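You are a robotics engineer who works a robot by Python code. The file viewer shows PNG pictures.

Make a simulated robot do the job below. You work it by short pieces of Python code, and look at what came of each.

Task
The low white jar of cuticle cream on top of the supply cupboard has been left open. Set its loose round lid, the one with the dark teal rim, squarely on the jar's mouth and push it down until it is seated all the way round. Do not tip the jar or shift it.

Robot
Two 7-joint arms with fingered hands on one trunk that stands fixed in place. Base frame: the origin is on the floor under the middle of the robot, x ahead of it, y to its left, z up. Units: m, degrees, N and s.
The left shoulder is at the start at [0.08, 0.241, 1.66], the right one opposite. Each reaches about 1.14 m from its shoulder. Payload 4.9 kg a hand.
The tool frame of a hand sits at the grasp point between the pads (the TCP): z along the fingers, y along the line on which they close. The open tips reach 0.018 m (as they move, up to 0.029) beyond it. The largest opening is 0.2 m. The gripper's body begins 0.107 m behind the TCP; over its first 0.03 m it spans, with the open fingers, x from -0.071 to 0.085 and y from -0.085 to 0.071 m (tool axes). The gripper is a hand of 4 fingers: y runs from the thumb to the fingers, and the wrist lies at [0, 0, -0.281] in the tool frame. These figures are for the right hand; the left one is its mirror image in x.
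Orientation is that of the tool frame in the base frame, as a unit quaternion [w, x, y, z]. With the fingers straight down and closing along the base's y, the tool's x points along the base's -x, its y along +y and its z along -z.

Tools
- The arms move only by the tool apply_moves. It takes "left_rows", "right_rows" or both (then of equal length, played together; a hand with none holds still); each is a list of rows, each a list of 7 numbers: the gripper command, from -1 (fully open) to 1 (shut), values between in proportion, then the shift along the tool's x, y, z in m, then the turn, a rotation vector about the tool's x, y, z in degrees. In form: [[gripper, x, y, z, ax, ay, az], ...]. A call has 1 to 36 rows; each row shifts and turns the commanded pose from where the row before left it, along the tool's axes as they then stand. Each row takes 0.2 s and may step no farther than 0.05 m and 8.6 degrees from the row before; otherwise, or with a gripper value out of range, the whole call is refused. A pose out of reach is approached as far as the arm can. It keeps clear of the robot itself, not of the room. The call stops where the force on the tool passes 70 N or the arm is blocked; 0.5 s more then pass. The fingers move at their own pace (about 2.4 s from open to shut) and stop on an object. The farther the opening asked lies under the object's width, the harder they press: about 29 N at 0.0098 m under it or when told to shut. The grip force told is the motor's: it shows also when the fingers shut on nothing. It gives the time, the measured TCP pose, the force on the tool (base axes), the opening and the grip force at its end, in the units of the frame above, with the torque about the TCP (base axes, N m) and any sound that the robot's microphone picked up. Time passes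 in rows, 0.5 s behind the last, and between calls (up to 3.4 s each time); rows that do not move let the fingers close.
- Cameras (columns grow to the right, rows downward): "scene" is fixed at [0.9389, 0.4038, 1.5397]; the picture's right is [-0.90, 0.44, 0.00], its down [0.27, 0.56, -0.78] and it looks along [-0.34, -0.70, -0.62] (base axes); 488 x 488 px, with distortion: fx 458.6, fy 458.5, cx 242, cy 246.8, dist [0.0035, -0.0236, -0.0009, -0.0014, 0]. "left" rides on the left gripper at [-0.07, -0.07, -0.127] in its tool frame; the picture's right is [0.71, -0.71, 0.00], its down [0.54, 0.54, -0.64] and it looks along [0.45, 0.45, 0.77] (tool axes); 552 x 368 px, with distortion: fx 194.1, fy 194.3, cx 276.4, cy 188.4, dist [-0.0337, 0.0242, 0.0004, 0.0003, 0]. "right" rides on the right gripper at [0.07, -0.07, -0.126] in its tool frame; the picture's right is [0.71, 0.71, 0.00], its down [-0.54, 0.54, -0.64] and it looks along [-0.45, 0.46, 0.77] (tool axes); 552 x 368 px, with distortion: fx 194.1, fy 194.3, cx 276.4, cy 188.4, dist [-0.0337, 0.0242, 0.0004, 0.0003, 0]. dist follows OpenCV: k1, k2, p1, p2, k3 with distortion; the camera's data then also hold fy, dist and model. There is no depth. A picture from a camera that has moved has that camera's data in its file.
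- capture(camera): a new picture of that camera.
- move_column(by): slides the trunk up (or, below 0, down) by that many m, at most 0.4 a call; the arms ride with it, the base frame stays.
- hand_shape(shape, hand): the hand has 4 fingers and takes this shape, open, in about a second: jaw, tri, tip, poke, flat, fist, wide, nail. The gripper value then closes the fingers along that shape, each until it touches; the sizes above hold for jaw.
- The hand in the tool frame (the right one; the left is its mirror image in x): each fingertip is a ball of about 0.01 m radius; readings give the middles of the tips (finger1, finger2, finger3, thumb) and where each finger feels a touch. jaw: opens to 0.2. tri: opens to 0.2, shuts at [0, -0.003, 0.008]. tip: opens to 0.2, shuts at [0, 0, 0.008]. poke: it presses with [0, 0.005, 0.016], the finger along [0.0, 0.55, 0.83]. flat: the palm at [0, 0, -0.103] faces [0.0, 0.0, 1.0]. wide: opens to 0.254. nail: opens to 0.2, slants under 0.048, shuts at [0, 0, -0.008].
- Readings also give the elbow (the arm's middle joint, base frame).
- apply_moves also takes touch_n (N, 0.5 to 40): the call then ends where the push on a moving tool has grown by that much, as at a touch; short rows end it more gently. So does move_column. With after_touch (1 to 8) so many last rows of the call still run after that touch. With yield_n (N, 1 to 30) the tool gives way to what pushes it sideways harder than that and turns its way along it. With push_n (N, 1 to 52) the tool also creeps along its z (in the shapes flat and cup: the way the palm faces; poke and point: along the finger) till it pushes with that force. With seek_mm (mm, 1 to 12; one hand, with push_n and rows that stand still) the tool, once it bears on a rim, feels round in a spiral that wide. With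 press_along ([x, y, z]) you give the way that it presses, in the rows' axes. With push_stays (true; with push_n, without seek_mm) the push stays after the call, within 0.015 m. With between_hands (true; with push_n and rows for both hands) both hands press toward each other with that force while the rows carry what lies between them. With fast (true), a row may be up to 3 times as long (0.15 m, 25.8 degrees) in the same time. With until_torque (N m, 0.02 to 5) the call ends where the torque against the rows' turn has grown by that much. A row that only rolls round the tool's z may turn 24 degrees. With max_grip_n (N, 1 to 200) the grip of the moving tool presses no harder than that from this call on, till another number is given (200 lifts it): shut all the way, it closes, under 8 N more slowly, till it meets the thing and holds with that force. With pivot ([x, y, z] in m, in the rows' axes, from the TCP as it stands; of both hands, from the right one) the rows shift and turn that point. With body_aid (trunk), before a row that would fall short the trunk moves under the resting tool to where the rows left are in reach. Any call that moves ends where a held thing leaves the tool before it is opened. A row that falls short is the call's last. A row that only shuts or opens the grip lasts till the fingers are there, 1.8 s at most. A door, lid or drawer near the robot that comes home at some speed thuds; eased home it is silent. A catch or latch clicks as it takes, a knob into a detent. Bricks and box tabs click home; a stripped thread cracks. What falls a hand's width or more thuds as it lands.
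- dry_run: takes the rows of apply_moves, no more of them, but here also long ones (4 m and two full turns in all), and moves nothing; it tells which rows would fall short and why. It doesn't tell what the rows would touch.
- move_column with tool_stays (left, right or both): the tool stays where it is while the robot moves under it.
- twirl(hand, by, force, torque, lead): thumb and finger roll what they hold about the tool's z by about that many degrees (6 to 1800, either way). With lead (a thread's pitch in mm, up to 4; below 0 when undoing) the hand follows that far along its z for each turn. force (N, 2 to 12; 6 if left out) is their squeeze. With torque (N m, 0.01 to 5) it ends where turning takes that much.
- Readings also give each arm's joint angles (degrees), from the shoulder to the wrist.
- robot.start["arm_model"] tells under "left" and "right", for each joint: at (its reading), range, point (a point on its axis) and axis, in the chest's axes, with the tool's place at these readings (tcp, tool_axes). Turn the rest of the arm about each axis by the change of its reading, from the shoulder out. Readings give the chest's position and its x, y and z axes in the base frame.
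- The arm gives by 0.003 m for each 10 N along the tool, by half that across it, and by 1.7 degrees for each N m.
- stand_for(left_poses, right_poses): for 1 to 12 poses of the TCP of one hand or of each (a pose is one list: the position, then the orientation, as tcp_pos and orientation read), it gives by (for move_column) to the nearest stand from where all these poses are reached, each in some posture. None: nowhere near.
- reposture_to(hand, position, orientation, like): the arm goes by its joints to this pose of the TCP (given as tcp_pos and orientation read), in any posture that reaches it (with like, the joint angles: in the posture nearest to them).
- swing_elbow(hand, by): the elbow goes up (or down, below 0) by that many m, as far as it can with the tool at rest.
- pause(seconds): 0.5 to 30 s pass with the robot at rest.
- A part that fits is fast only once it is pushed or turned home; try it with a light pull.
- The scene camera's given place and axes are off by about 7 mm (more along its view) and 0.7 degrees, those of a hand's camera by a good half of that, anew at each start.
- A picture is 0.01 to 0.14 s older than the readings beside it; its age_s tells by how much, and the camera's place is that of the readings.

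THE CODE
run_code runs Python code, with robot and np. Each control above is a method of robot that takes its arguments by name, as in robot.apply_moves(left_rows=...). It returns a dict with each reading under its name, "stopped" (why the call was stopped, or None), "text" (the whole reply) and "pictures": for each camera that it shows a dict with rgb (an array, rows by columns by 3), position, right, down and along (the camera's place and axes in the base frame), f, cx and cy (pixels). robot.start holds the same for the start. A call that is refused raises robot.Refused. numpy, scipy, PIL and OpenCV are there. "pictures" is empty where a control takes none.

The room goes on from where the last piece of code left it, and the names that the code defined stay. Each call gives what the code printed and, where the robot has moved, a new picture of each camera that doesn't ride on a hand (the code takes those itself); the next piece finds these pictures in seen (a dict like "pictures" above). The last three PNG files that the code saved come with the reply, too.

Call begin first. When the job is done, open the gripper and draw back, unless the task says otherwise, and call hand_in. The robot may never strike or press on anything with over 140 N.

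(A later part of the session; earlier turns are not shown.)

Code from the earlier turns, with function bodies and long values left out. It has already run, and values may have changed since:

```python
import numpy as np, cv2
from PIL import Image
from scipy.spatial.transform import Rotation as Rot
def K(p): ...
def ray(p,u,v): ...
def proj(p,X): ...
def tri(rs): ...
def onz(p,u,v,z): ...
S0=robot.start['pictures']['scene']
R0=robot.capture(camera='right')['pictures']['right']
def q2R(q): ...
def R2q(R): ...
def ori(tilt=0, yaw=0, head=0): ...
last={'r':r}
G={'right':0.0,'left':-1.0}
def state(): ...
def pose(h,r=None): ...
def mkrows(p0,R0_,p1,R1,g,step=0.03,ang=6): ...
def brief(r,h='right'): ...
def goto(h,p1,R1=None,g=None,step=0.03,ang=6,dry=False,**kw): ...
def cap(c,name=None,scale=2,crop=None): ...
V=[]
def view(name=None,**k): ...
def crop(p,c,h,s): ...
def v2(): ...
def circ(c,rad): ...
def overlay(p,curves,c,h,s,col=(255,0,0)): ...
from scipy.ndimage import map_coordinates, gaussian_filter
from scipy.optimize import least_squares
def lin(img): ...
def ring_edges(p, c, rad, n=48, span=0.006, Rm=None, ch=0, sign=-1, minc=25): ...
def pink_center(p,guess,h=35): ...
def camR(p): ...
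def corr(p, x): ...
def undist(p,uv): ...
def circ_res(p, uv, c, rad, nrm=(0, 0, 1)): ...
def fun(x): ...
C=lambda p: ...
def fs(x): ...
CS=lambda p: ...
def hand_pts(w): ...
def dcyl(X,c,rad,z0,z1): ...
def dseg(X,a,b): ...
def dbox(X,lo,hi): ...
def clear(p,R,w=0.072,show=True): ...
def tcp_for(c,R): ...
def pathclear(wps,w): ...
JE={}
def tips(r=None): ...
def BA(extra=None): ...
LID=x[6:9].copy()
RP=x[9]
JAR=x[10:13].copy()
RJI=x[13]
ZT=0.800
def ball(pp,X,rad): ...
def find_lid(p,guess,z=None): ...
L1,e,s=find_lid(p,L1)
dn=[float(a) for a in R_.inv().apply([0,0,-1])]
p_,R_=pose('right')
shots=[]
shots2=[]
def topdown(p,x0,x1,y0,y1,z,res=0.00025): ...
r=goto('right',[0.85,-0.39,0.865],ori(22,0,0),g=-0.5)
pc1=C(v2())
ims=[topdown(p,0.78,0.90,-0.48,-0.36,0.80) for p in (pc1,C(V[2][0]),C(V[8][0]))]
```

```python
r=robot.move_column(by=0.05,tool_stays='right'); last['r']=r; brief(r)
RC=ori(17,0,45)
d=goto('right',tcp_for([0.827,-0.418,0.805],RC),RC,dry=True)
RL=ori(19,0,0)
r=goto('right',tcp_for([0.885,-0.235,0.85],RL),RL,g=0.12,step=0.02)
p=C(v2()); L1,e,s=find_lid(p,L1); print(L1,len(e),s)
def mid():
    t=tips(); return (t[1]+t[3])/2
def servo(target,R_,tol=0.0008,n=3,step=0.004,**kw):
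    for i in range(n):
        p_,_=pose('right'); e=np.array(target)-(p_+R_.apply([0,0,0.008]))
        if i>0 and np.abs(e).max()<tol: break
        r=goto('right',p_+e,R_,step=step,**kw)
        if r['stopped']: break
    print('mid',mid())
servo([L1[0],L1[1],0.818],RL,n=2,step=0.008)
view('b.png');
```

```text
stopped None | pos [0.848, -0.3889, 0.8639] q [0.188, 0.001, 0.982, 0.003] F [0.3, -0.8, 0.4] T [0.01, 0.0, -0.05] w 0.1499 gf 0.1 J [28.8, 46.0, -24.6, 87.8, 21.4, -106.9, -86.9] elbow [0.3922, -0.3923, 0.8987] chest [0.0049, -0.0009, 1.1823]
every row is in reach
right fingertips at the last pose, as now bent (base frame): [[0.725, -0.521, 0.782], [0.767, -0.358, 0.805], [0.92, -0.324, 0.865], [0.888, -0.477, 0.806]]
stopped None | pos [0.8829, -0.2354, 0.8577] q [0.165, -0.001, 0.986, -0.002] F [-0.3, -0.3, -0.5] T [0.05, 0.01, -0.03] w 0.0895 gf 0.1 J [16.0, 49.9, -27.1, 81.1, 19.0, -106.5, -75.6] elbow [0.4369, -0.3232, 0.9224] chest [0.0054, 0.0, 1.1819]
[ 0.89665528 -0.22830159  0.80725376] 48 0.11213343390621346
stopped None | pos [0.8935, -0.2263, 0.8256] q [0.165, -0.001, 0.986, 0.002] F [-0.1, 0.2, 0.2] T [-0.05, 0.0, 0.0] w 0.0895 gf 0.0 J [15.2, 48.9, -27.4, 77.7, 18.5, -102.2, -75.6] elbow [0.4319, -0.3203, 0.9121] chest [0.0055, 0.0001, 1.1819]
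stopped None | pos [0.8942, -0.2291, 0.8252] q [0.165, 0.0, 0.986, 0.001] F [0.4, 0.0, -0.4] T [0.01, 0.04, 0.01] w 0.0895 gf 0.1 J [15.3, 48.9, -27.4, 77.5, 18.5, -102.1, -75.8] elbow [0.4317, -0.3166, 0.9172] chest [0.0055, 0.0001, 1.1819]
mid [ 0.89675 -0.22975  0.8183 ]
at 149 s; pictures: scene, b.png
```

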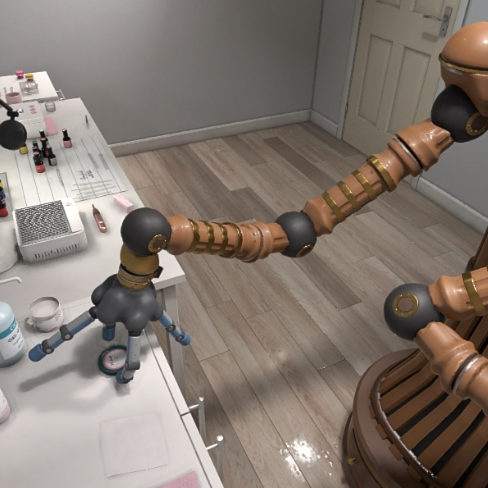

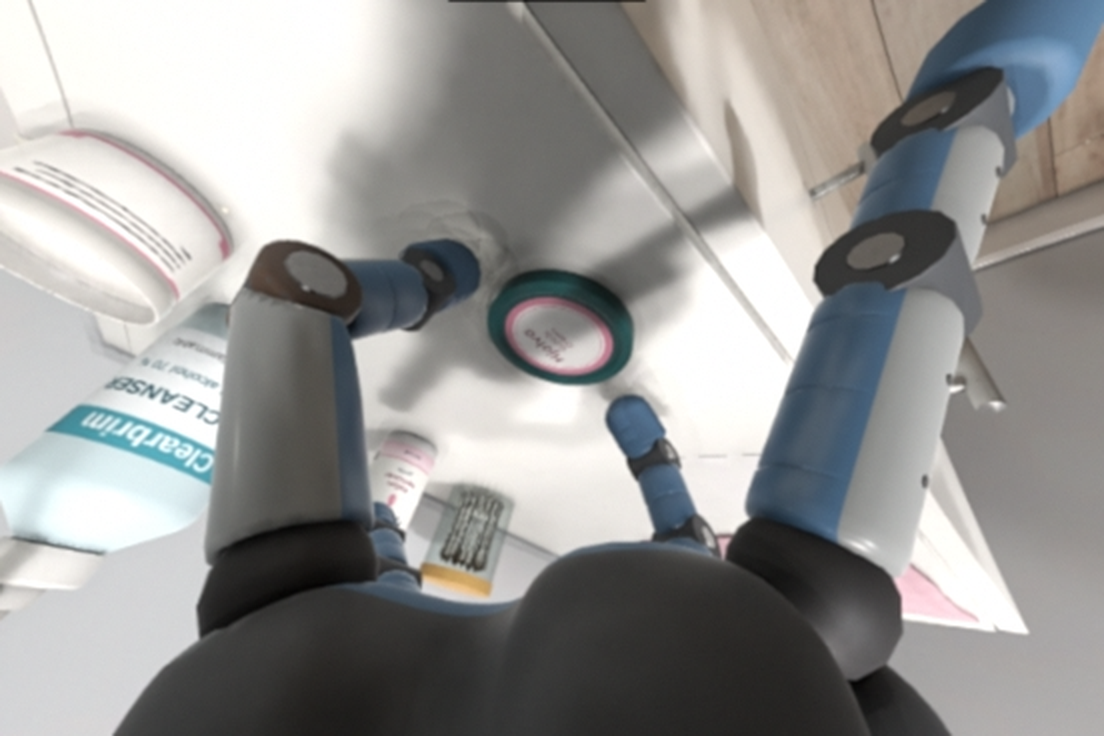

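```python
BOT=[1.094,-0.345]
def hand_pts(w):
    P=[]
    def seg(a,b,rad,nm):
        for t in np.linspace(0,1,10): P.append((np.array(a)*(1-t)+np.array(b)*t,rad,nm))
    for s,nm in((1,'f1'),(-1,'f3')):
        seg([s*0.146,0,-0.0125],[s*0.05,0,-0.115],0.012,nm)
        if CURL: seg([s*0.115,0,0.006],[s*0.1,0,-0.045],0.012,nm+'c')
    for s,nm in((1,'f2'),(-1,'th')):
        y=w/2+0.01
        seg([0,s*y,0.008],[0,s*(y+0.025),-0.045],0.010,nm); seg([0,s*(y+0.025),-0.045],[0,s*0.05,-0.115],0.012,nm)
    for a in ([.042,0],[-.042,0],[0,.042],[0,-.042]): P.append((np.array(a+[-0.135]),0.032,'palm'))
    P.append((np.array([0,0,-0.15]),0.05,'palm'))
    seg([0.07,-0.07,-0.126],[0.03,-0.03,-0.2],0.018,'cam')
    return P
def clear(p,R,w=0.072,show=True):
    out={}
    for x,rad,nm in hand_pts(w):
        X=np.array(p)+R.apply(x)
        ds={('top_p' if nm in('f2','th') else 'top'):dbox(X,[0.804,-0.442,0],[1.25,0.33,ZT]),
            'desk':dbox(X,[0.65,-1.5,0],[1.3,-0.48,0.745]),
            'bottle':min(dcyl(X,BOT,0.038,ZT,0.935),dcyl(X,BOT,0.02,ZT,1.0)),
            'spout':min(dseg(X,[1.018,-0.34,0.974],[1.022,-0.34,0.988]),dseg(X,[1.022,-0.34,0.988],BOT+[0.988]))-0.005,
            'pink':dcyl(X,[1.122,-0.21],0.025,ZT,0.93),('jar_p' if nm in('f2','th') else 'jar'):dcyl(X,JAR,0.033,ZT,JAR[2])}
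        for k,v in ds.items():
            v-=rad
            if k not in out or v<out[k][0]: out[k]=(round(float(v),3),nm)
    if show: print(out)
    return out
CURL=True
Ra=ori(18,0,25)
wps=[(tcp_for([0.852,-0.27,0.813],Ra),Ra),(tcp_for([0.848,-0.385,0.813],Ra),Ra),(tcp_for([0.8295,-0.415,0.813],RC),RC)]
pathclear(wps,0.07)
p_,R_=pose('right'); dn=[float(a) for a in R_.inv().apply([0,0,-1])]
r=robot.apply_moves(right_rows=[[0.12,0,0,0,0,0,0]]*10,push_n=3,press_along=dn); last['r']=r; brief(r)
r=robot.apply_moves(right_rows=[[0.40,0,0,0,0,0,0]]*6,push_n=3,press_along=dn,max_grip_n=3); last['r']=r; brief(r); G['right']=0.40
print(r['right_fingertips'])
if r['right_gripper_width']>0.064 and not r['stopped']:
    z=pose('right')[0][2]
    r=goto('right',[wps[0][0][0],wps[0][0][1],z],Ra,step=0.006,ang=3,push_n=2.5,press_along=dn); print(r['right_fingertips'],mid())
view('b.png');
```

```text
{'top': (0.005, 'f1c'), 'desk': (0.024, 'f1c'), 'bottle': (0.077, 'f3'), 'spout': (0.092, 'f3'), 'pink': (0.059, 'f3'), 'jar': (0.034, 'f3c'), 'top_p': (0.003, 'th'), 'jar_p': (0.091, 'th')}
stopped None | pos [0.8945, -0.2294, 0.8195] q [0.166, 0.0, 0.986, 0.0] F [-0.9, -0.5, 2.0] T [0.02, -0.01, -0.02] w 0.0865 gf 0.0 J [15.3, 48.5, -27.5, 77.4, 18.3, -101.6, -75.9] elbow [0.4351, -0.3174, 0.9116] chest [0.005, 0.0002, 1.1819]
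    right_mean force: [-0.18, 0.08, 1.81]
    right_touch: [-, [0.0062, 0.053, 0.0199], -, [0.0059, -0.0574, 0.0196]]
stopped None | pos [0.8945, -0.2296, 0.8194] q [0.166, -0.001, 0.986, -0.002] F [-0.3, -0.5, 3.1] T [-0.06, 0.04, 0.01] w 0.0667 gf 3.2 J [15.3, 48.6, -27.6, 77.4, 18.2, -101.7, -75.8] elbow [0.4322, -0.3142, 0.9144] chest [0.0051, 0.0002, 1.1819]
    right_mean force: [-0.38, -0.42, 2.85]
    right_touch: [-, [0.0001, 0.0369, 0.0121], -, [0.003, -0.0383, 0.0129]]
[[0.1339, -0.0002, -0.004], [-0.0004, 0.0445, 0.008], [-0.1316, -0.0001, -0.0028], [0.0, -0.0413, 0.0078]]
stopped None | pos [0.8492, -0.2703, 0.8206] q [0.156, -0.212, 0.964, 0.035] F [-0.6, 0.6, 2.8] T [-0.02, -0.01, 0.01] w 0.0657 gf 3.4 J [24.1, 45.5, -29.1, 84.4, 28.9, -105.3, -101.5] elbow [0.4046, -0.3639, 0.8936] chest [0.005, -0.0002, 1.1819]
    right_touch: [-, [-0.0004, 0.0371, 0.0119], -, [0.0022, -0.0348, 0.0107]]
[[0.1304, 0.0, -0.0016], [-0.0004, 0.0445, 0.008], [-0.1316, -0.0005, -0.0019], [0.0, -0.0413, 0.0078]] [ 0.851   -0.2677   0.81315]
at 156 s; pictures: scene, b.png
```

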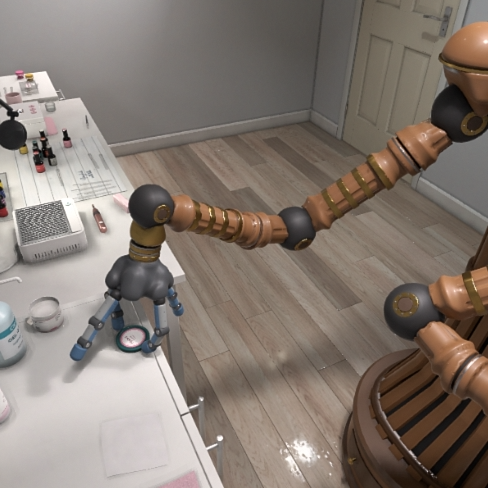

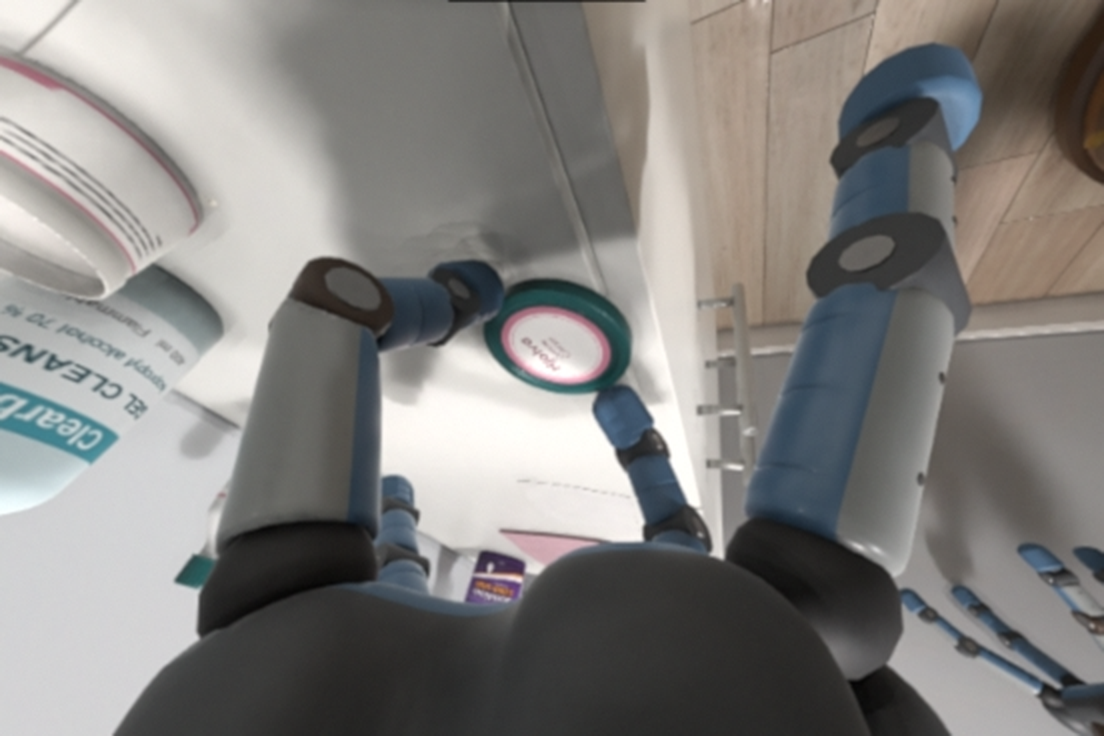

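```python
p_,R_=pose('right'); dn=[float(a) for a in R_.inv().apply([0,0,-1])]
Rb=ori(17,0,32)
P=tcp_for([0.848,-0.388,0.813],Rb); P[2]=p_[2]
r=goto('right',P,Rb,step=0.008,ang=3,push_n=2.0,press_along=dn); print(r['right_fingertips'],mid())
p=C(v2()); L2,e,s=find_lid(p,[*mid()[:2],LID[2]]); print(L2,len(e),s)
Image.fromarray(p['rgb']).resize((1104,736),Image.LANCZOS).save('b.png')
Image.fromarray(topdown(p,0.78,0.90,-0.47,-0.33,0.80,0.0002)).save('a.png')
```

```text
stopped None | pos [0.8455, -0.3899, 0.8229] q [0.14, -0.273, 0.951, 0.041] F [0.1, 0.3, 1.5] T [-0.02, 0.0, -0.01] w 0.0655 gf 2.8 J [32.1, 49.1, -28.2, 77.4, 33.6, -105.7, -118.1] elbow [0.3958, -0.4182, 0.919] chest [0.0046, -0.0023, 1.1811]
    right_touch: [-, [0.0005, 0.0366, 0.0114], -, [0.0017, -0.0352, 0.0122]]
[[0.1304, 0.0, -0.0016], [-0.0004, 0.0427, 0.0081], [-0.1316, -0.0005, -0.0019], [0.0, -0.0413, 0.0078]] [ 0.8472  -0.388    0.81535]
[ 0.84872224 -0.38621901  0.80725376] 48 0.13313897912390657
at 160 s; pictures: scene, b.png, a.png
```

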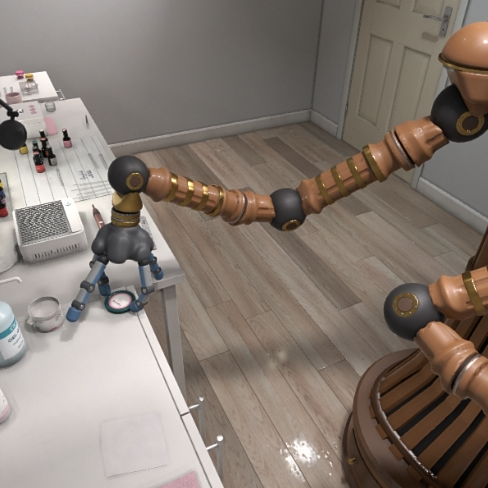

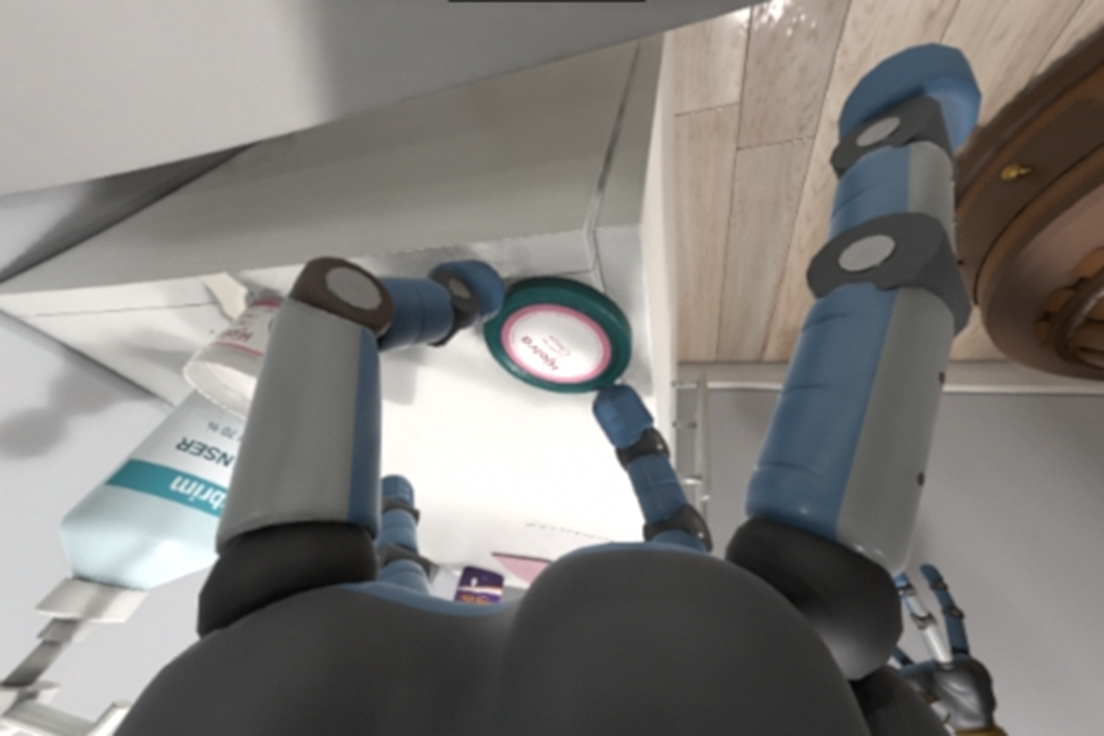

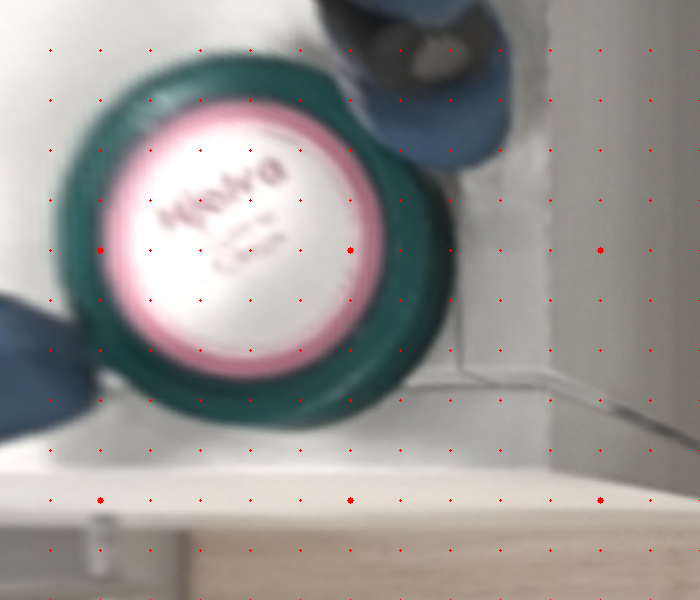

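```python
p_,R_=pose('right')
m0=p_+R_.apply([0,0,0.008])
P=tcp_for(m0+[-0.013,-0.023,-0.0003],RC)
r=goto('right',P,RC,step=0.004,ang=2); print(r['right_fingertips'],mid())
p=C(v2()); L2,e,s=find_lid(p,[*mid()[:2],LID[2]]); print(L2,len(e),s)
Image.fromarray(p['rgb']).resize((1104,736),Image.LANCZOS).save('b.png')
Image.fromarray(topdown(p,0.78,0.90,-0.47,-0.33,0.80,0.0002)).save('a.png')
```

```text
stopped None | pos [0.8334, -0.4135, 0.8213] q [0.138, -0.378, 0.914, 0.058] F [-0.4, -0.1, 1.3] T [-0.01, -0.02, -0.02] w 0.0652 gf 2.8 J [35.1, 50.4, -29.1, 75.2, 38.6, -106.9, -132.4] elbow [0.3909, -0.4367, 0.9251] chest [0.0047, -0.0025, 1.1811]
    right_touch: [-, [0.001, 0.0375, 0.0134], -, [0.0026, -0.0344, 0.0123]]
[[0.1304, 0.0, -0.0016], [-0.0004, 0.0427, 0.0081], [-0.1316, -0.0005, -0.0019], [0.0, -0.0413, 0.0078]] [ 0.8347 -0.4112  0.8138]
[ 0.83397358 -0.4115737   0.80725376] 48 0.17172855320841113
at 163 s; pictures: scene, b.png, a.png
```

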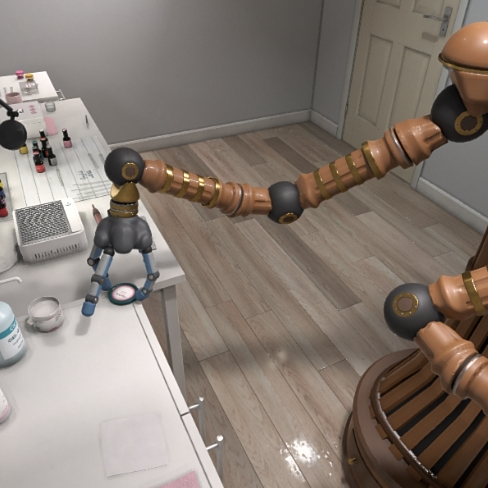

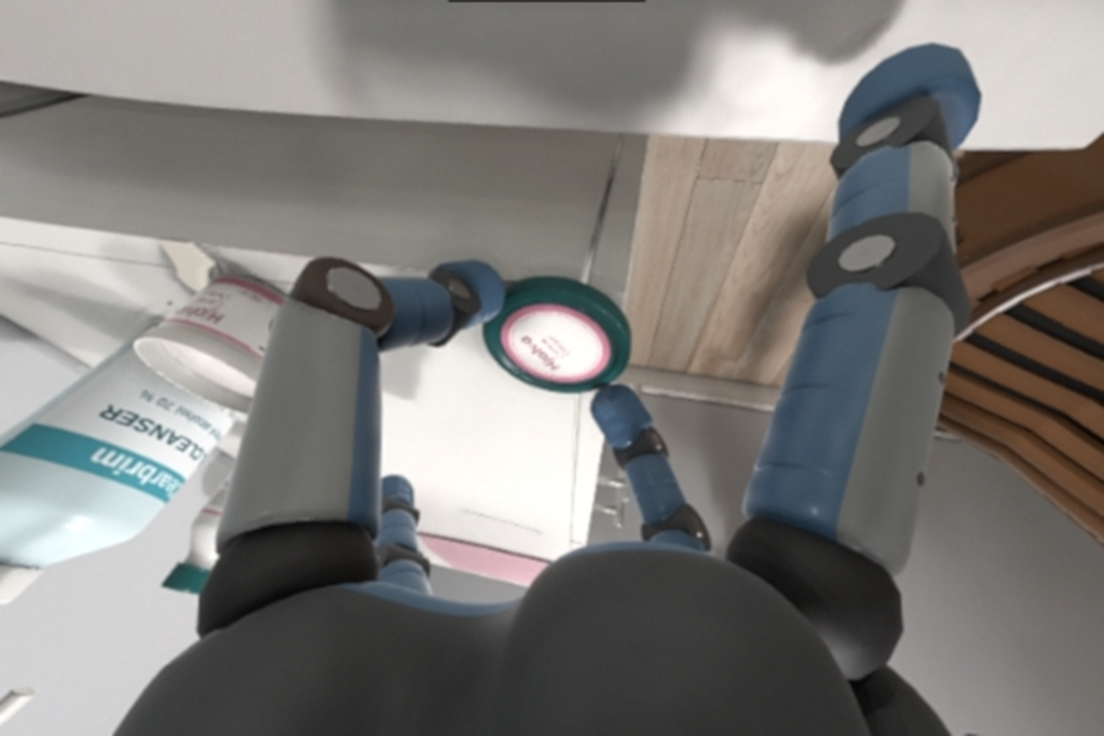

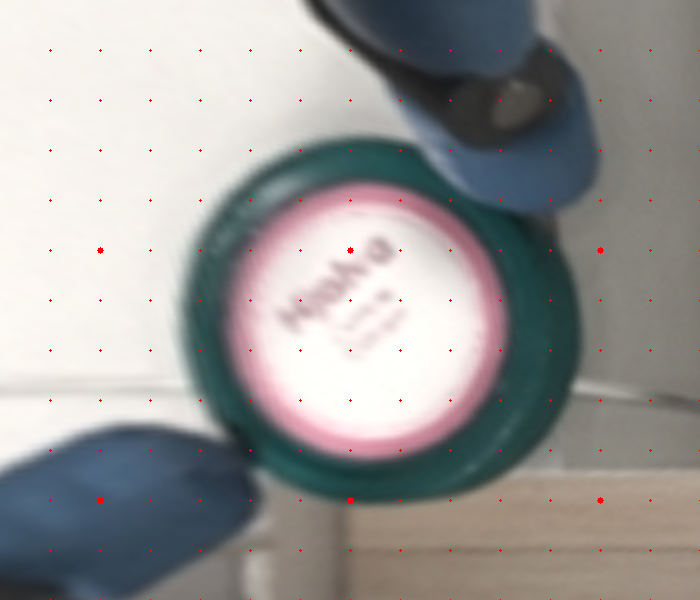

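```python
p_,R_=pose('right')
r=goto('right',p_+[-0.0028,-0.003,0],R_,step=0.001); print(mid())
p=C(v2()); L2,e,s=find_lid(p,[*mid()[:2],LID[2]]); print(L2,len(e),s)
zc=pose('right')[0][2]
r=robot.apply_moves(right_rows=[[0.12,0,0,0,0,0,0]]*3); last['r']=r; G['right']=0.12; brief(r)
p=C(v2()); L3,e,s=find_lid(p,L2); print(L3,len(e),s,mid())
Image.fromarray(topdown(p,0.78,0.90,-0.47,-0.33,0.80,0.0002)).save('a.png')
Image.fromarray(p['rgb']).resize((1104,736),Image.LANCZOS).save('b.png')
```

```text
stopped None | pos [0.8302, -0.415, 0.8199] q [0.138, -0.378, 0.914, 0.058] F [0.3, 0.0, 3.6] T [0.04, 0.02, 0.02] w 0.0653 gf 3.5 J [35.5, 50.1, -29.1, 75.6, 38.5, -107.0, -132.5] elbow [0.39, -0.4396, 0.9233] chest [0.0043, -0.0023, 1.1811]
    right_touch: [-, [0.0009, 0.0366, 0.0133], -, [0.0011, -0.0343, 0.0115]]
[ 0.83125 -0.4127   0.81245]
[ 0.83076909 -0.41294259  0.80725376] 48 0.37806524085504334
stopped None | pos [0.831, -0.4166, 0.8199] q [0.136, -0.377, 0.914, 0.057] F [-0.7, -1.1, -0.3] T [-0.01, 0.0, 0.03] w 0.0886 gf 0.1 J [35.5, 50.1, -29.1, 75.5, 38.5, -107.0, -132.5] elbow [0.39, -0.4396, 0.9233] chest [0.0047, -0.0025, 1.1811]
    right_mean force: [-0.21, 0.18, 1.26]
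[ 0.83102044 -0.41452746  0.80725376] 48 0.5056921307044077 [ 0.83245 -0.41505  0.812  ]
at 168 s; pictures: scene, a.png, b.png
```

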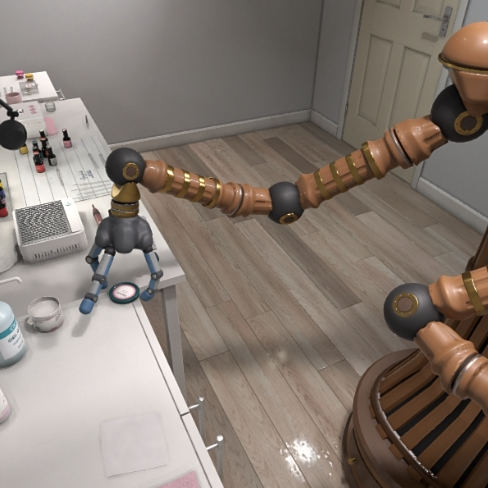

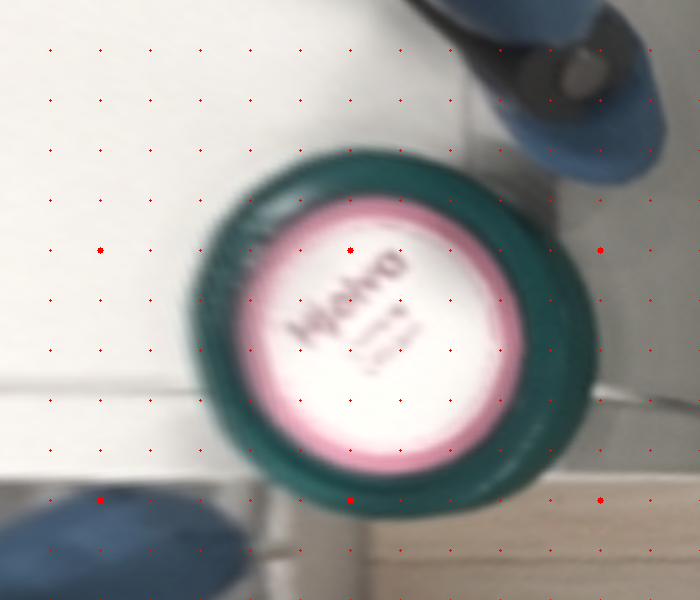

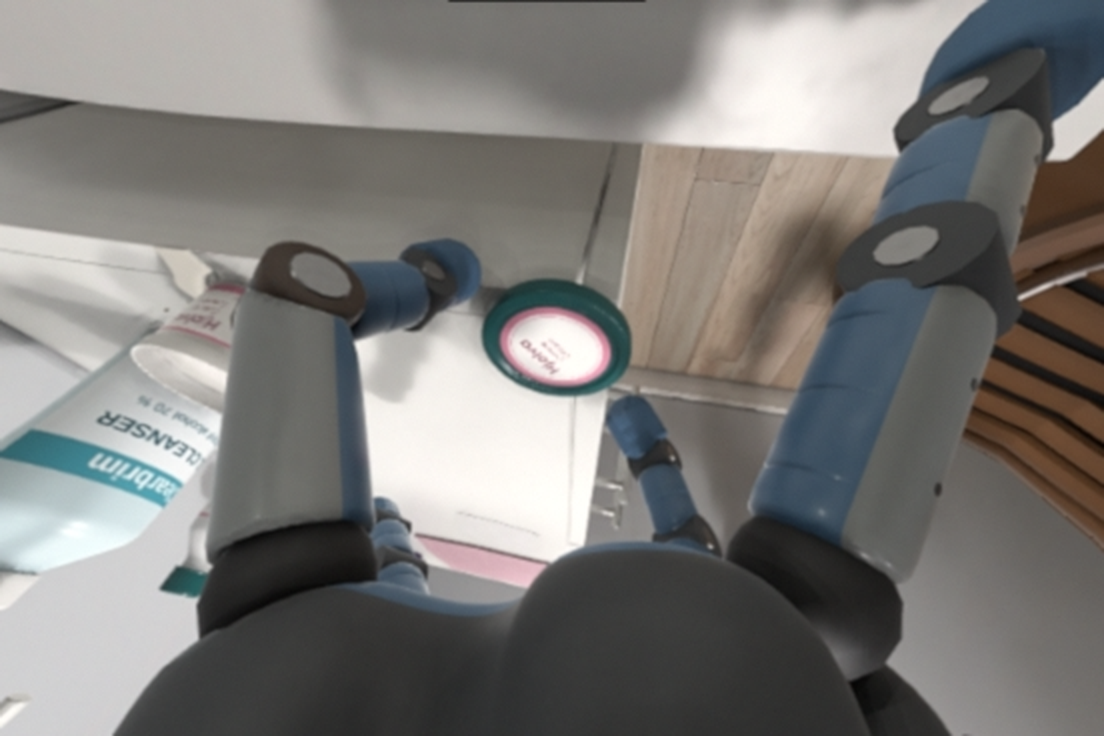

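```python
p_,R_=pose('right'); m=mid()
r=goto('right',p_+(np.array([0.8288,-0.4168,0.8068])-m),R_,step=0.001,touch_n=3); print(tips(),mid())
if not r['stopped']:
    r=robot.apply_moves(right_rows=[[0.42,0,0,0,0,0,0]]*6,max_grip_n=6); last['r']=r; brief(r); G['right']=0.42
    print(r['right_fingertips'],mid())
    p_,R_=pose('right')
    for t in r.get('right_touch',[]): print(t)
p=C(v2()); print(find_lid(p,L3)[0])
Image.fromarray(crop(p,(275,180),70,7)[0]).save('a.png')
```

```text
stopped None | pos [0.8259, -0.4179, 0.8134] q [0.137, -0.378, 0.914, 0.057] F [-0.3, 0.1, 0.2] T [0.01, 0.0, -0.02] w 0.0886 gf 0.1 J [35.9, 49.4, -29.3, 76.0, 38.3, -106.9, -132.8] elbow [0.3858, -0.4378, 0.9192] chest [0.0047, -0.0025, 1.1811]
[[ 0.7244 -0.5192  0.7829]
 [ 0.7891 -0.3777  0.8055]
 [ 0.921  -0.3232  0.8665]
 [ 0.8654 -0.455   0.8055]] [ 0.82725 -0.41635  0.8055 ]
stopped None | pos [0.826, -0.4178, 0.8135] q [0.136, -0.378, 0.914, 0.057] F [-0.2, 0.4, 0.4] T [-0.06, 0.01, -0.01] w 0.0689 gf 6.4 J [35.9, 49.4, -29.3, 76.0, 38.3, -106.8, -132.8] elbow [0.3858, -0.4378, 0.9192] chest [0.0047, -0.0025, 1.1811]
    right_mean force: [-0.06, -0.02, -0.06]
    right_touch: [-, [-0.0005, 0.0369, 0.0079], -, [-0.0006, -0.034, 0.0078]]
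[[0.1188, -0.0001, 0.006], [0.0004, 0.0436, 0.0084], [-0.1277, 0.0005, 0.001], [0.0004, -0.0417, 0.0086]] [ 0.82685 -0.41565  0.80525]
None
[-0.0005, 0.0369, 0.0079]
None
[-0.0006, -0.034, 0.0078]
[ 0.83026197 -0.41147651  0.80725376]
at 173 s; pictures: scene, a.png
```

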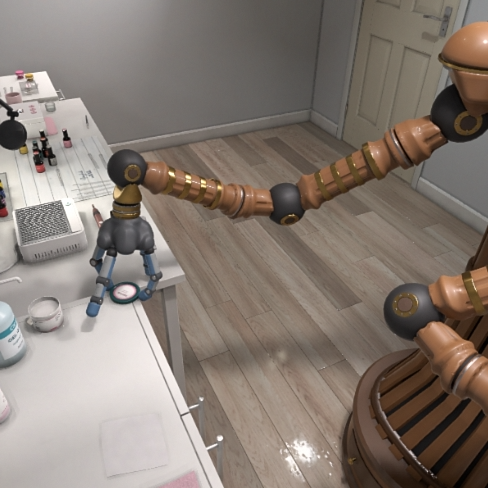

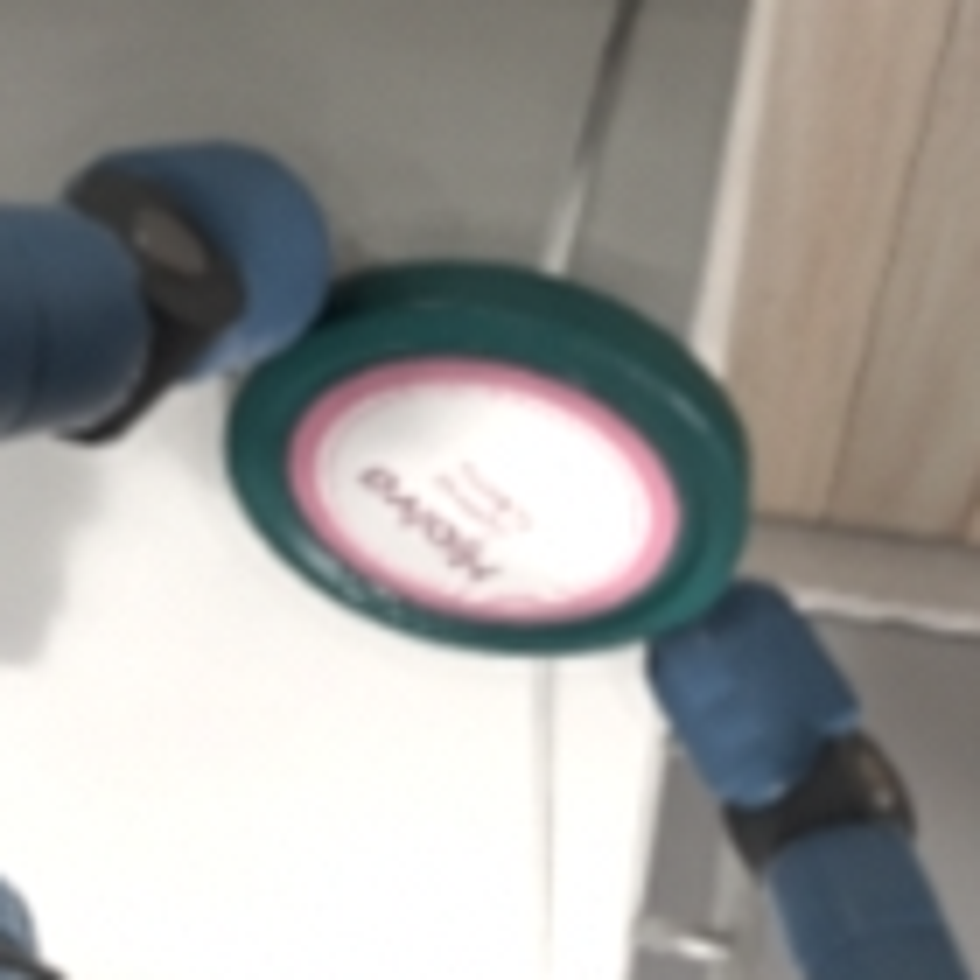

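```python
def lid_pose(p,guess,nrm=(0,0,1)):
    c=np.array(guess,float); n=np.array(nrm,float)
    for it,span in enumerate((0.009,0.005,0.004)):
        ax=np.cross([0,0,1],n/np.linalg.norm(n)); Rm=Rot.from_rotvec(ax/max(np.linalg.norm(ax),1e-9)*np.arcsin(min(1,np.linalg.norm(ax))))
        # pink->teal edge: use red channel
        e=ring_edges(p,c,RP,span=span,Rm=Rm,n=72); e=e[np.isfinite(e).all(1)]
        f=least_squares(lambda x:circ_res(p,e,x[:3],RP,(x[3],x[4],1)),np.r_[c,n[:2]/n[2]],x_scale=[.001,.001,.001,.02,.02],loss='soft_l1',f_scale=0.3)
        c=f.x[:3]; n=np.array([f.x[3],f.x[4],1]); n/=np.linalg.norm(n)
    return c,n,np.std(f.fun),e
def report_lid(p,guess,nrm=(0,0,1)):
    c,n,s,e=lid_pose(p,guess,nrm); p_,R_=V[-1][1]
    ct=R_.inv().apply(c-p_); nt=R_.inv().apply(n)
    print('lid',c.round(4),'n',n.round(3),'tilt',np.degrees(np.arccos(n[2])).round(1),'res',round(s,2),'| tool',ct.round(4),nt.round(3))
    return c,n,ct,nt
for i in (-4,-3,-2):
    c,n,s,e=lid_pose(C(V[i][0]),L3 if i>-4 else [0.834,-0.4116,0.8073]); print(i,c.round(4),n.round(3),s)
c,n,ct,nt=report_lid(p,[0.8303,-0.4125,0.8073])
p_,R_=pose('right')
r=goto('right',p_+[0,0,0.006],R_,step=0.003); print(r['right_fingertips'])
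p=C(v2()); p_,R_=pose('right'); c,n,ct,nt=report_lid(p,p_+R_.apply(ct),R_.apply(nt)); brief(last['r'])
Image.fromarray(crop(p,(275,180),70,7)[0]).save('a.png')
```

```text
-4 [ 0.8343 -0.4099  0.8057] [-0.009 -0.008  1.   ] 0.11830377811501169
-3 [ 0.8307 -0.413   0.8073] [-0.037 -0.021  0.999] 0.15373395988474217
-2 [ 0.8313 -0.4127  0.8056] [-0.04  -0.027  0.999] 0.2915764711127655
lid [ 0.8302 -0.4117  0.8076] n [-0.029 -0.004  1.   ] tilt 1.7 res 0.22 | tool [-0.0052  0.0014  0.0078] [-0.272  0.02  -0.962]
stopped None | pos [0.8269, -0.4189, 0.8204] q [0.137, -0.378, 0.914, 0.058] F [0.3, 0.2, 0.0] T [-0.01, -0.03, -0.01] w 0.0689 gf 5.9 J [35.9, 49.8, -29.1, 76.3, 38.5, -107.5, -132.5] elbow [0.3901, -0.4425, 0.9198] chest [0.0048, -0.0025, 1.1811]
    right_touch: [-, [-0.0006, 0.0373, 0.0081], -, [-0.0011, -0.0337, 0.0078]]
[[0.1167, -0.0002, 0.0066], [0.0004, 0.0436, 0.0084], [-0.1277, 0.0005, 0.001], [0.0004, -0.0417, 0.0086]]
lid [ 0.8299 -0.4123  0.8145] n [-0.03  -0.003  1.   ] tilt 1.7 res 0.23 | tool [-0.0049  0.0024  0.0073] [-0.272  0.021 -0.962]
stopped None | pos [0.8268, -0.4189, 0.8201] q [0.137, -0.378, 0.914, 0.058] F [0.7, 0.0, 0.2] T [0.05, 0.01, -0.03] w 0.0689 gf 5.9 J [35.9, 49.8, -29.1, 76.3, 38.5, -107.5, -132.5] elbow [0.3872, -0.4388, 0.922] chest [0.0047, -0.0025, 1.1811]
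    right_mean force: [-0.07, -0.11, -0.16]
    right_touch: [-, [-0.001, 0.0373, 0.0085], -, [-0.0009, -0.0345, 0.0075]]
at 175 s; pictures: scene, a.png
```

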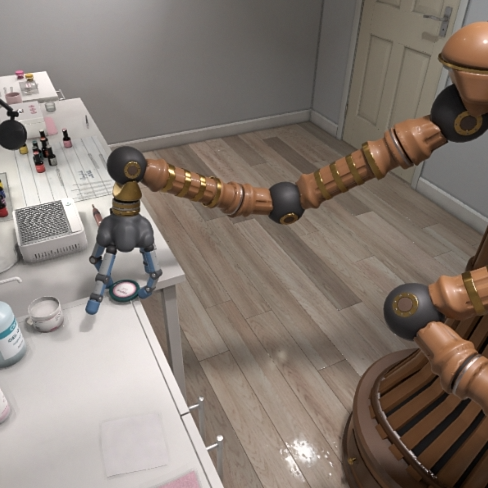

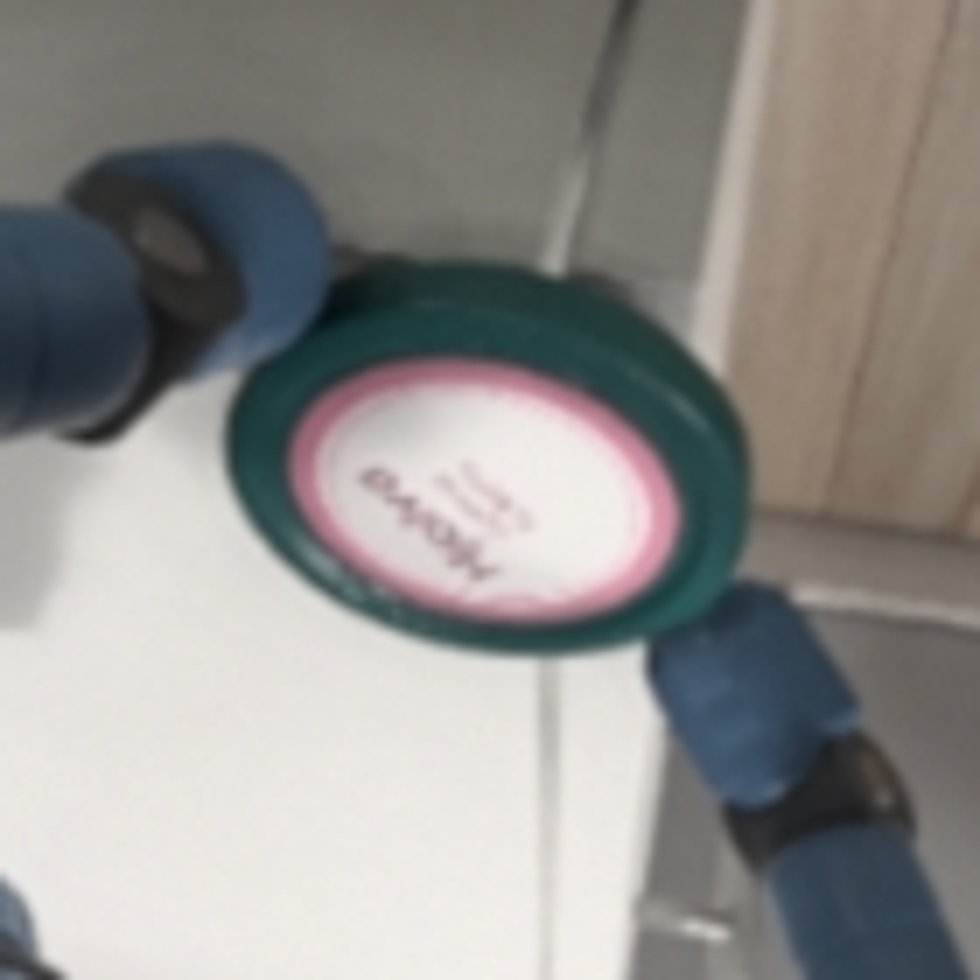

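```python
CT,NT=ct.copy(),nt.copy()
RJ=ori(17.5,0,-12)
wps=[([0.832,-0.417,0.845],ori(18,0,42)),([0.855,-0.40,0.872],ori(22,0,15)),([0.875,-0.385,0.878],ori(22,0,-12)),([0.93,-0.385,0.88],ori(20,0,-12))]
b=pathclear(wps,0.07)
print('final',end=' '); clear(JAR+[0,0,0.007]-RJ.apply(CT),RJ,0.07); print('hover',end=' '); clear(JAR+[0,0,0.025]-RJ.apply(CT),RJ,0.07)
if min(v[0] for k,v in b.items() if k!='top_p')>0.008:
    for p_,R_ in wps:
        r=goto('right',p_,R_,step=0.012,ang=4)
        if r['stopped']: break
    else:
        r=robot.move_column(by=-0.045,tool_stays='right'); last['r']=r; brief(r)
p=C(v2()); p_,R_=pose('right'); c,n,ct,nt=report_lid(p,p_+R_.apply(ct),R_.apply(nt))
Image.fromarray(overlay(p,[circ(JAR,RJI)],(275,190),80,6)).save('a.png')
```

```text
{'top': (0.02, 'f1c'), 'desk': (0.024, 'f1c'), 'bottle': (0.026, 'f3'), 'spout': (0.04, 'f3'), 'pink': (0.172, 'f3'), 'jar': (0.046, 'f3c'), 'top_p': (0.004, 'th'), 'jar_p': (0.043, 'f2')}
final {'top': (0.009, 'f1c'), 'desk': (0.106, 'th'), 'bottle': (0.021, 'f3c'), 'spout': (0.02, 'palm'), 'pink': (0.133, 'f2'), 'jar': (0.07, 'f1c'), 'top_p': (0.044, 'th'), 'jar_p': (0.001, 'f2')}
hover {'top': (0.027, 'f1c'), 'desk': (0.123, 'th'), 'bottle': (0.021, 'f3c'), 'spout': (0.022, 'f2'), 'pink': (0.133, 'f2'), 'jar': (0.07, 'f1c'), 'top_p': (0.062, 'th'), 'jar_p': (0.015, 'f2')}
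stopped None | pos [0.8301, -0.4156, 0.8456] q [0.142, -0.355, 0.922, 0.053] F [-0.1, -0.7, -0.8] T [-0.01, -0.03, 0.0] w 0.0689 gf 5.9 J [35.2, 51.0, -28.2, 77.4, 38.3, -108.6, -128.9] elbow [0.396, -0.4359, 0.9289] chest [0.0047, -0.0024, 1.1811]
    right_touch: [-, [-0.0012, 0.0372, 0.0074], -, [-0.0009, -0.0337, 0.0075]]
stopped None | pos [0.8564, -0.4016, 0.8728] q [0.191, -0.128, 0.973, 0.024] F [0.7, -0.1, -0.7] T [-0.01, -0.02, 0.0] w 0.0689 gf 6.0 J [31.2, 48.6, -24.7, 84.0, 28.8, -105.6, -102.1] elbow [0.3959, -0.4144, 0.913] chest [0.0047, -0.0022, 1.1811]
    right_touch: [-, [-0.0009, 0.0369, 0.0085], -, [-0.0005, -0.0341, 0.0076]]
stopped None | pos [0.8732, -0.3842, 0.8781] q [0.19, 0.1, 0.977, -0.019] F [0.1, -0.3, 0.2] T [0.04, 0.03, -0.02] w 0.0689 gf 6.1 J [25.0, 49.3, -23.7, 83.3, 16.2, -106.3, -76.0] elbow [0.4166, -0.3796, 0.9179] chest [0.0049, -0.0019, 1.1811]
    right_touch: [-, [0.0, 0.0372, 0.0083], -, [-0.0017, -0.0342, 0.0081]]
stopped None | pos [0.9308, -0.3849, 0.8799] q [0.173, 0.107, 0.979, -0.019] F [-0.3, 0.2, -0.6] T [0.0, 0.02, -0.01] w 0.0689 gf 6.4 J [21.2, 57.4, -23.0, 67.0, 16.9, -100.6, -76.2] elbow [0.4543, -0.3696, 0.9703] chest [0.0055, -0.0017, 1.1815]
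    right_touch: [-, [-0.0006, 0.0369, 0.0074], -, [-0.001, -0.0339, 0.0076]]
stopped None | pos [0.931, -0.3854, 0.8804] q [0.175, 0.107, 0.979, -0.019] F [-0.2, -0.1, 0.0] T [-0.03, -0.02, -0.02] w 0.0689 gf 5.3 J [21.1, 60.4, -22.6, 67.3, 17.8, -103.6, -75.9] elbow [0.4642, -0.3717, 0.9505] chest [0.0053, -0.0006, 1.14]
    right_touch: [-, [-0.0009, 0.0367, 0.0087], -, [-0.001, -0.0345, 0.0079]]
lid [ 0.9395 -0.3857  0.8746] n [-0.078  0.036  0.996] tilt 4.9 res 0.08 | tool [-0.0058  0.0015  0.0081] [-0.267  0.018 -0.964]
at 183 s; pictures: scene, a.png
```

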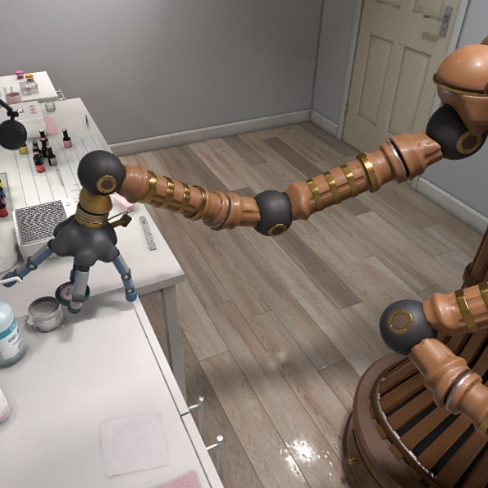

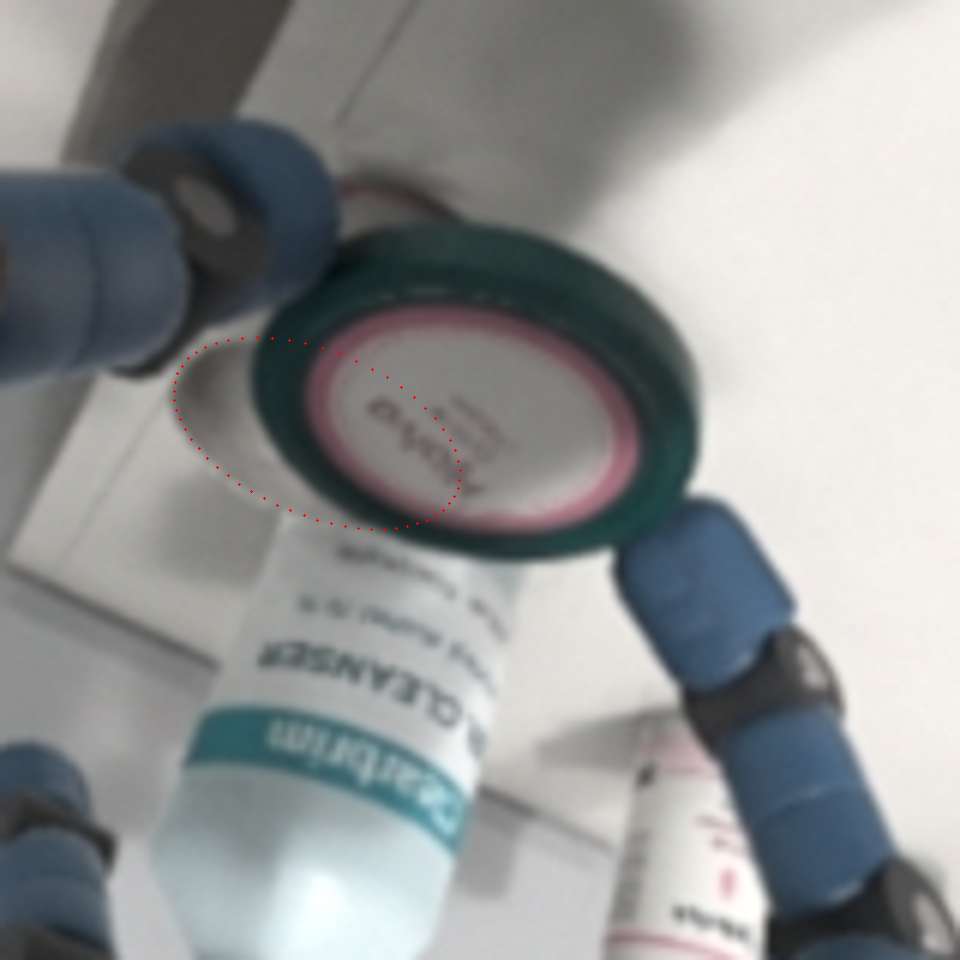

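```python
def pinkness(p):
    im=p['rgb'].astype(float); return (im[...,0]-im[...,1])/(im[...,0]+im[...,1]+20)
def line_pts(p,c,rad,z,span=0.004,half=62,n=30,mask=None):
    # points of the pink line on the camera's side of the jar
    img=gaussian_filter(pinkness(p),0.6); a0=np.arctan2(p['position'][1]-c[1],p['position'][0]-c[0]); out=[]
    for a in a0+np.radians(np.linspace(-half,half,n)):
        zs=np.linspace(z-span,z+span,41); P=np.stack([np.full(41,c[0]+rad*np.cos(a)),np.full(41,c[1]+rad*np.sin(a)),zs],1)
        uv=proj(p,P); val=map_coordinates(img,[uv[:,1],uv[:,0]],order=3); i=np.argmax(val)
        base=max(val[:max(i,1)].min(),val[i:].min())
        if i<4 or i>36 or val[i]-base<0.015 or val[i]<0.025: continue
        w=np.clip(val-(base+0.5*(val[i]-base)),0,None); out.append((w[:,None]*uv).sum(0)/w.sum())
    return np.array(out)
ims=[];fits=[]
for i in (9,10,11,12,13):
    p=C(V[i][0])
    f=least_squares(lambda x:circ_res(p,JE[i],x,RJI),JAR,x_scale=0.001,loss='soft_l1',f_scale=0.4)
    f2=least_squares(lambda x:circ_res(p,JE[i],np.r_[x,JAR[2]],RJI),JAR[:2],x_scale=0.001,loss='soft_l1',f_scale=0.4)
    c=np.r_[f2.x,JAR[2]]
    out=[]
    im,(x0,y0)=crop(p,proj(p,JAR-[0,0,.02])[0],50,5); im=np.ascontiguousarray(im)
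    for z0 in (0.838,0.808):
        e=line_pts(p,c,0.032,z0,span=0.006)
        g=least_squares(lambda x:circ_res(p,e,np.r_[c[:2],x[0]],0.032),[z0],x_scale=0.001,loss='soft_l1',f_scale=0.3)
        g2=least_squares(lambda x:circ_res(p,e,np.r_[c[:2],x[0]],x[1]),[z0,0.032],x_scale=0.001,loss='soft_l1',f_scale=0.3)
        out.append((len(e),g.x.round(4),np.std(g.fun).round(2),g2.x.round(4)))
        for u,v in e: cv2.circle(im,(int((u-x0+.5)*5),int((v-y0+.5)*5)),1,(0,255,0),-1)
    ims.append(im); print(i,f.x.round(4),c.round(4),out)
Image.fromarray(np.hstack(ims[:4])).save('a.png')
for t in (16,17,18):
    RJ=ori(t,0,-12)*Rot.from_euler('x',-1.0,degrees=True)
    print(t,RJ.apply(nt).round(3)); goto('right',JAR+[0,0,0.02]-RJ.apply(ct),RJ,dry=True)
```

```text
9 [ 1.0022 -0.396   0.8494] [ 1.0029 -0.3959  0.8489] [(20, array([0.8386]), np.float64(0.15), array([0.84  , 0.0334])), (24, array([0.8067]), np.float64(0.57), array([0.8039, 0.0297]))]
10 [ 1.0034 -0.3943  0.8492] [ 1.0038 -0.3942  0.8489] [(17, array([0.8388]), np.float64(0.19), array([0.8396, 0.0327])), (22, array([0.8072]), np.float64(0.45), array([0.8053, 0.0308]))]
11 [ 1.0008 -0.3954  0.8482] [ 1.0001 -0.3956  0.8489] [(19, array([0.8392]), np.float64(0.2), array([0.8398, 0.0325])), (24, array([0.808]), np.float64(0.54), array([0.8056, 0.0306]))]
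12 [ 1.0052 -0.3958  0.8475] [ 1.0025 -0.3959  0.8489] [(24, array([0.8384]), np.float64(0.15), array([0.8383, 0.0319])), (27, array([0.8062]), np.float64(0.47), array([0.8047, 0.0305]))]
13 [ 1.0021 -0.3945  0.8488] [ 1.0019 -0.3944  0.8489] [(26, array([0.839]), np.float64(0.19), array([0.8398, 0.0328])), (27, array([0.8067]), np.float64(0.4), array([0.805 , 0.0306]))]
16 [-0.009  0.003  1.   ]
every row is in reach
right fingertips at the last pose, as now bent (base frame): [[0.888, -0.372, 0.836], [1.006, -0.352, 0.869], [1.115, -0.42, 0.908], [0.989, -0.436, 0.866]]
17 [-0.026  0.007  1.   ]
every row is in reach
right fingertips at the last pose, as now bent (base frame): [[0.889, -0.372, 0.834], [1.006, -0.352, 0.869], [1.114, -0.42, 0.91], [0.989, -0.436, 0.866]]
18 [-0.043  0.011  0.999]
every row is in reach
right fingertips at the last pose, as now bent (base frame): [[0.889, -0.372, 0.832], [1.006, -0.352, 0.868], [1.114, -0.42, 0.912], [0.989, -0.436, 0.866]]
at 183 s; pictures: scene, a.png
```

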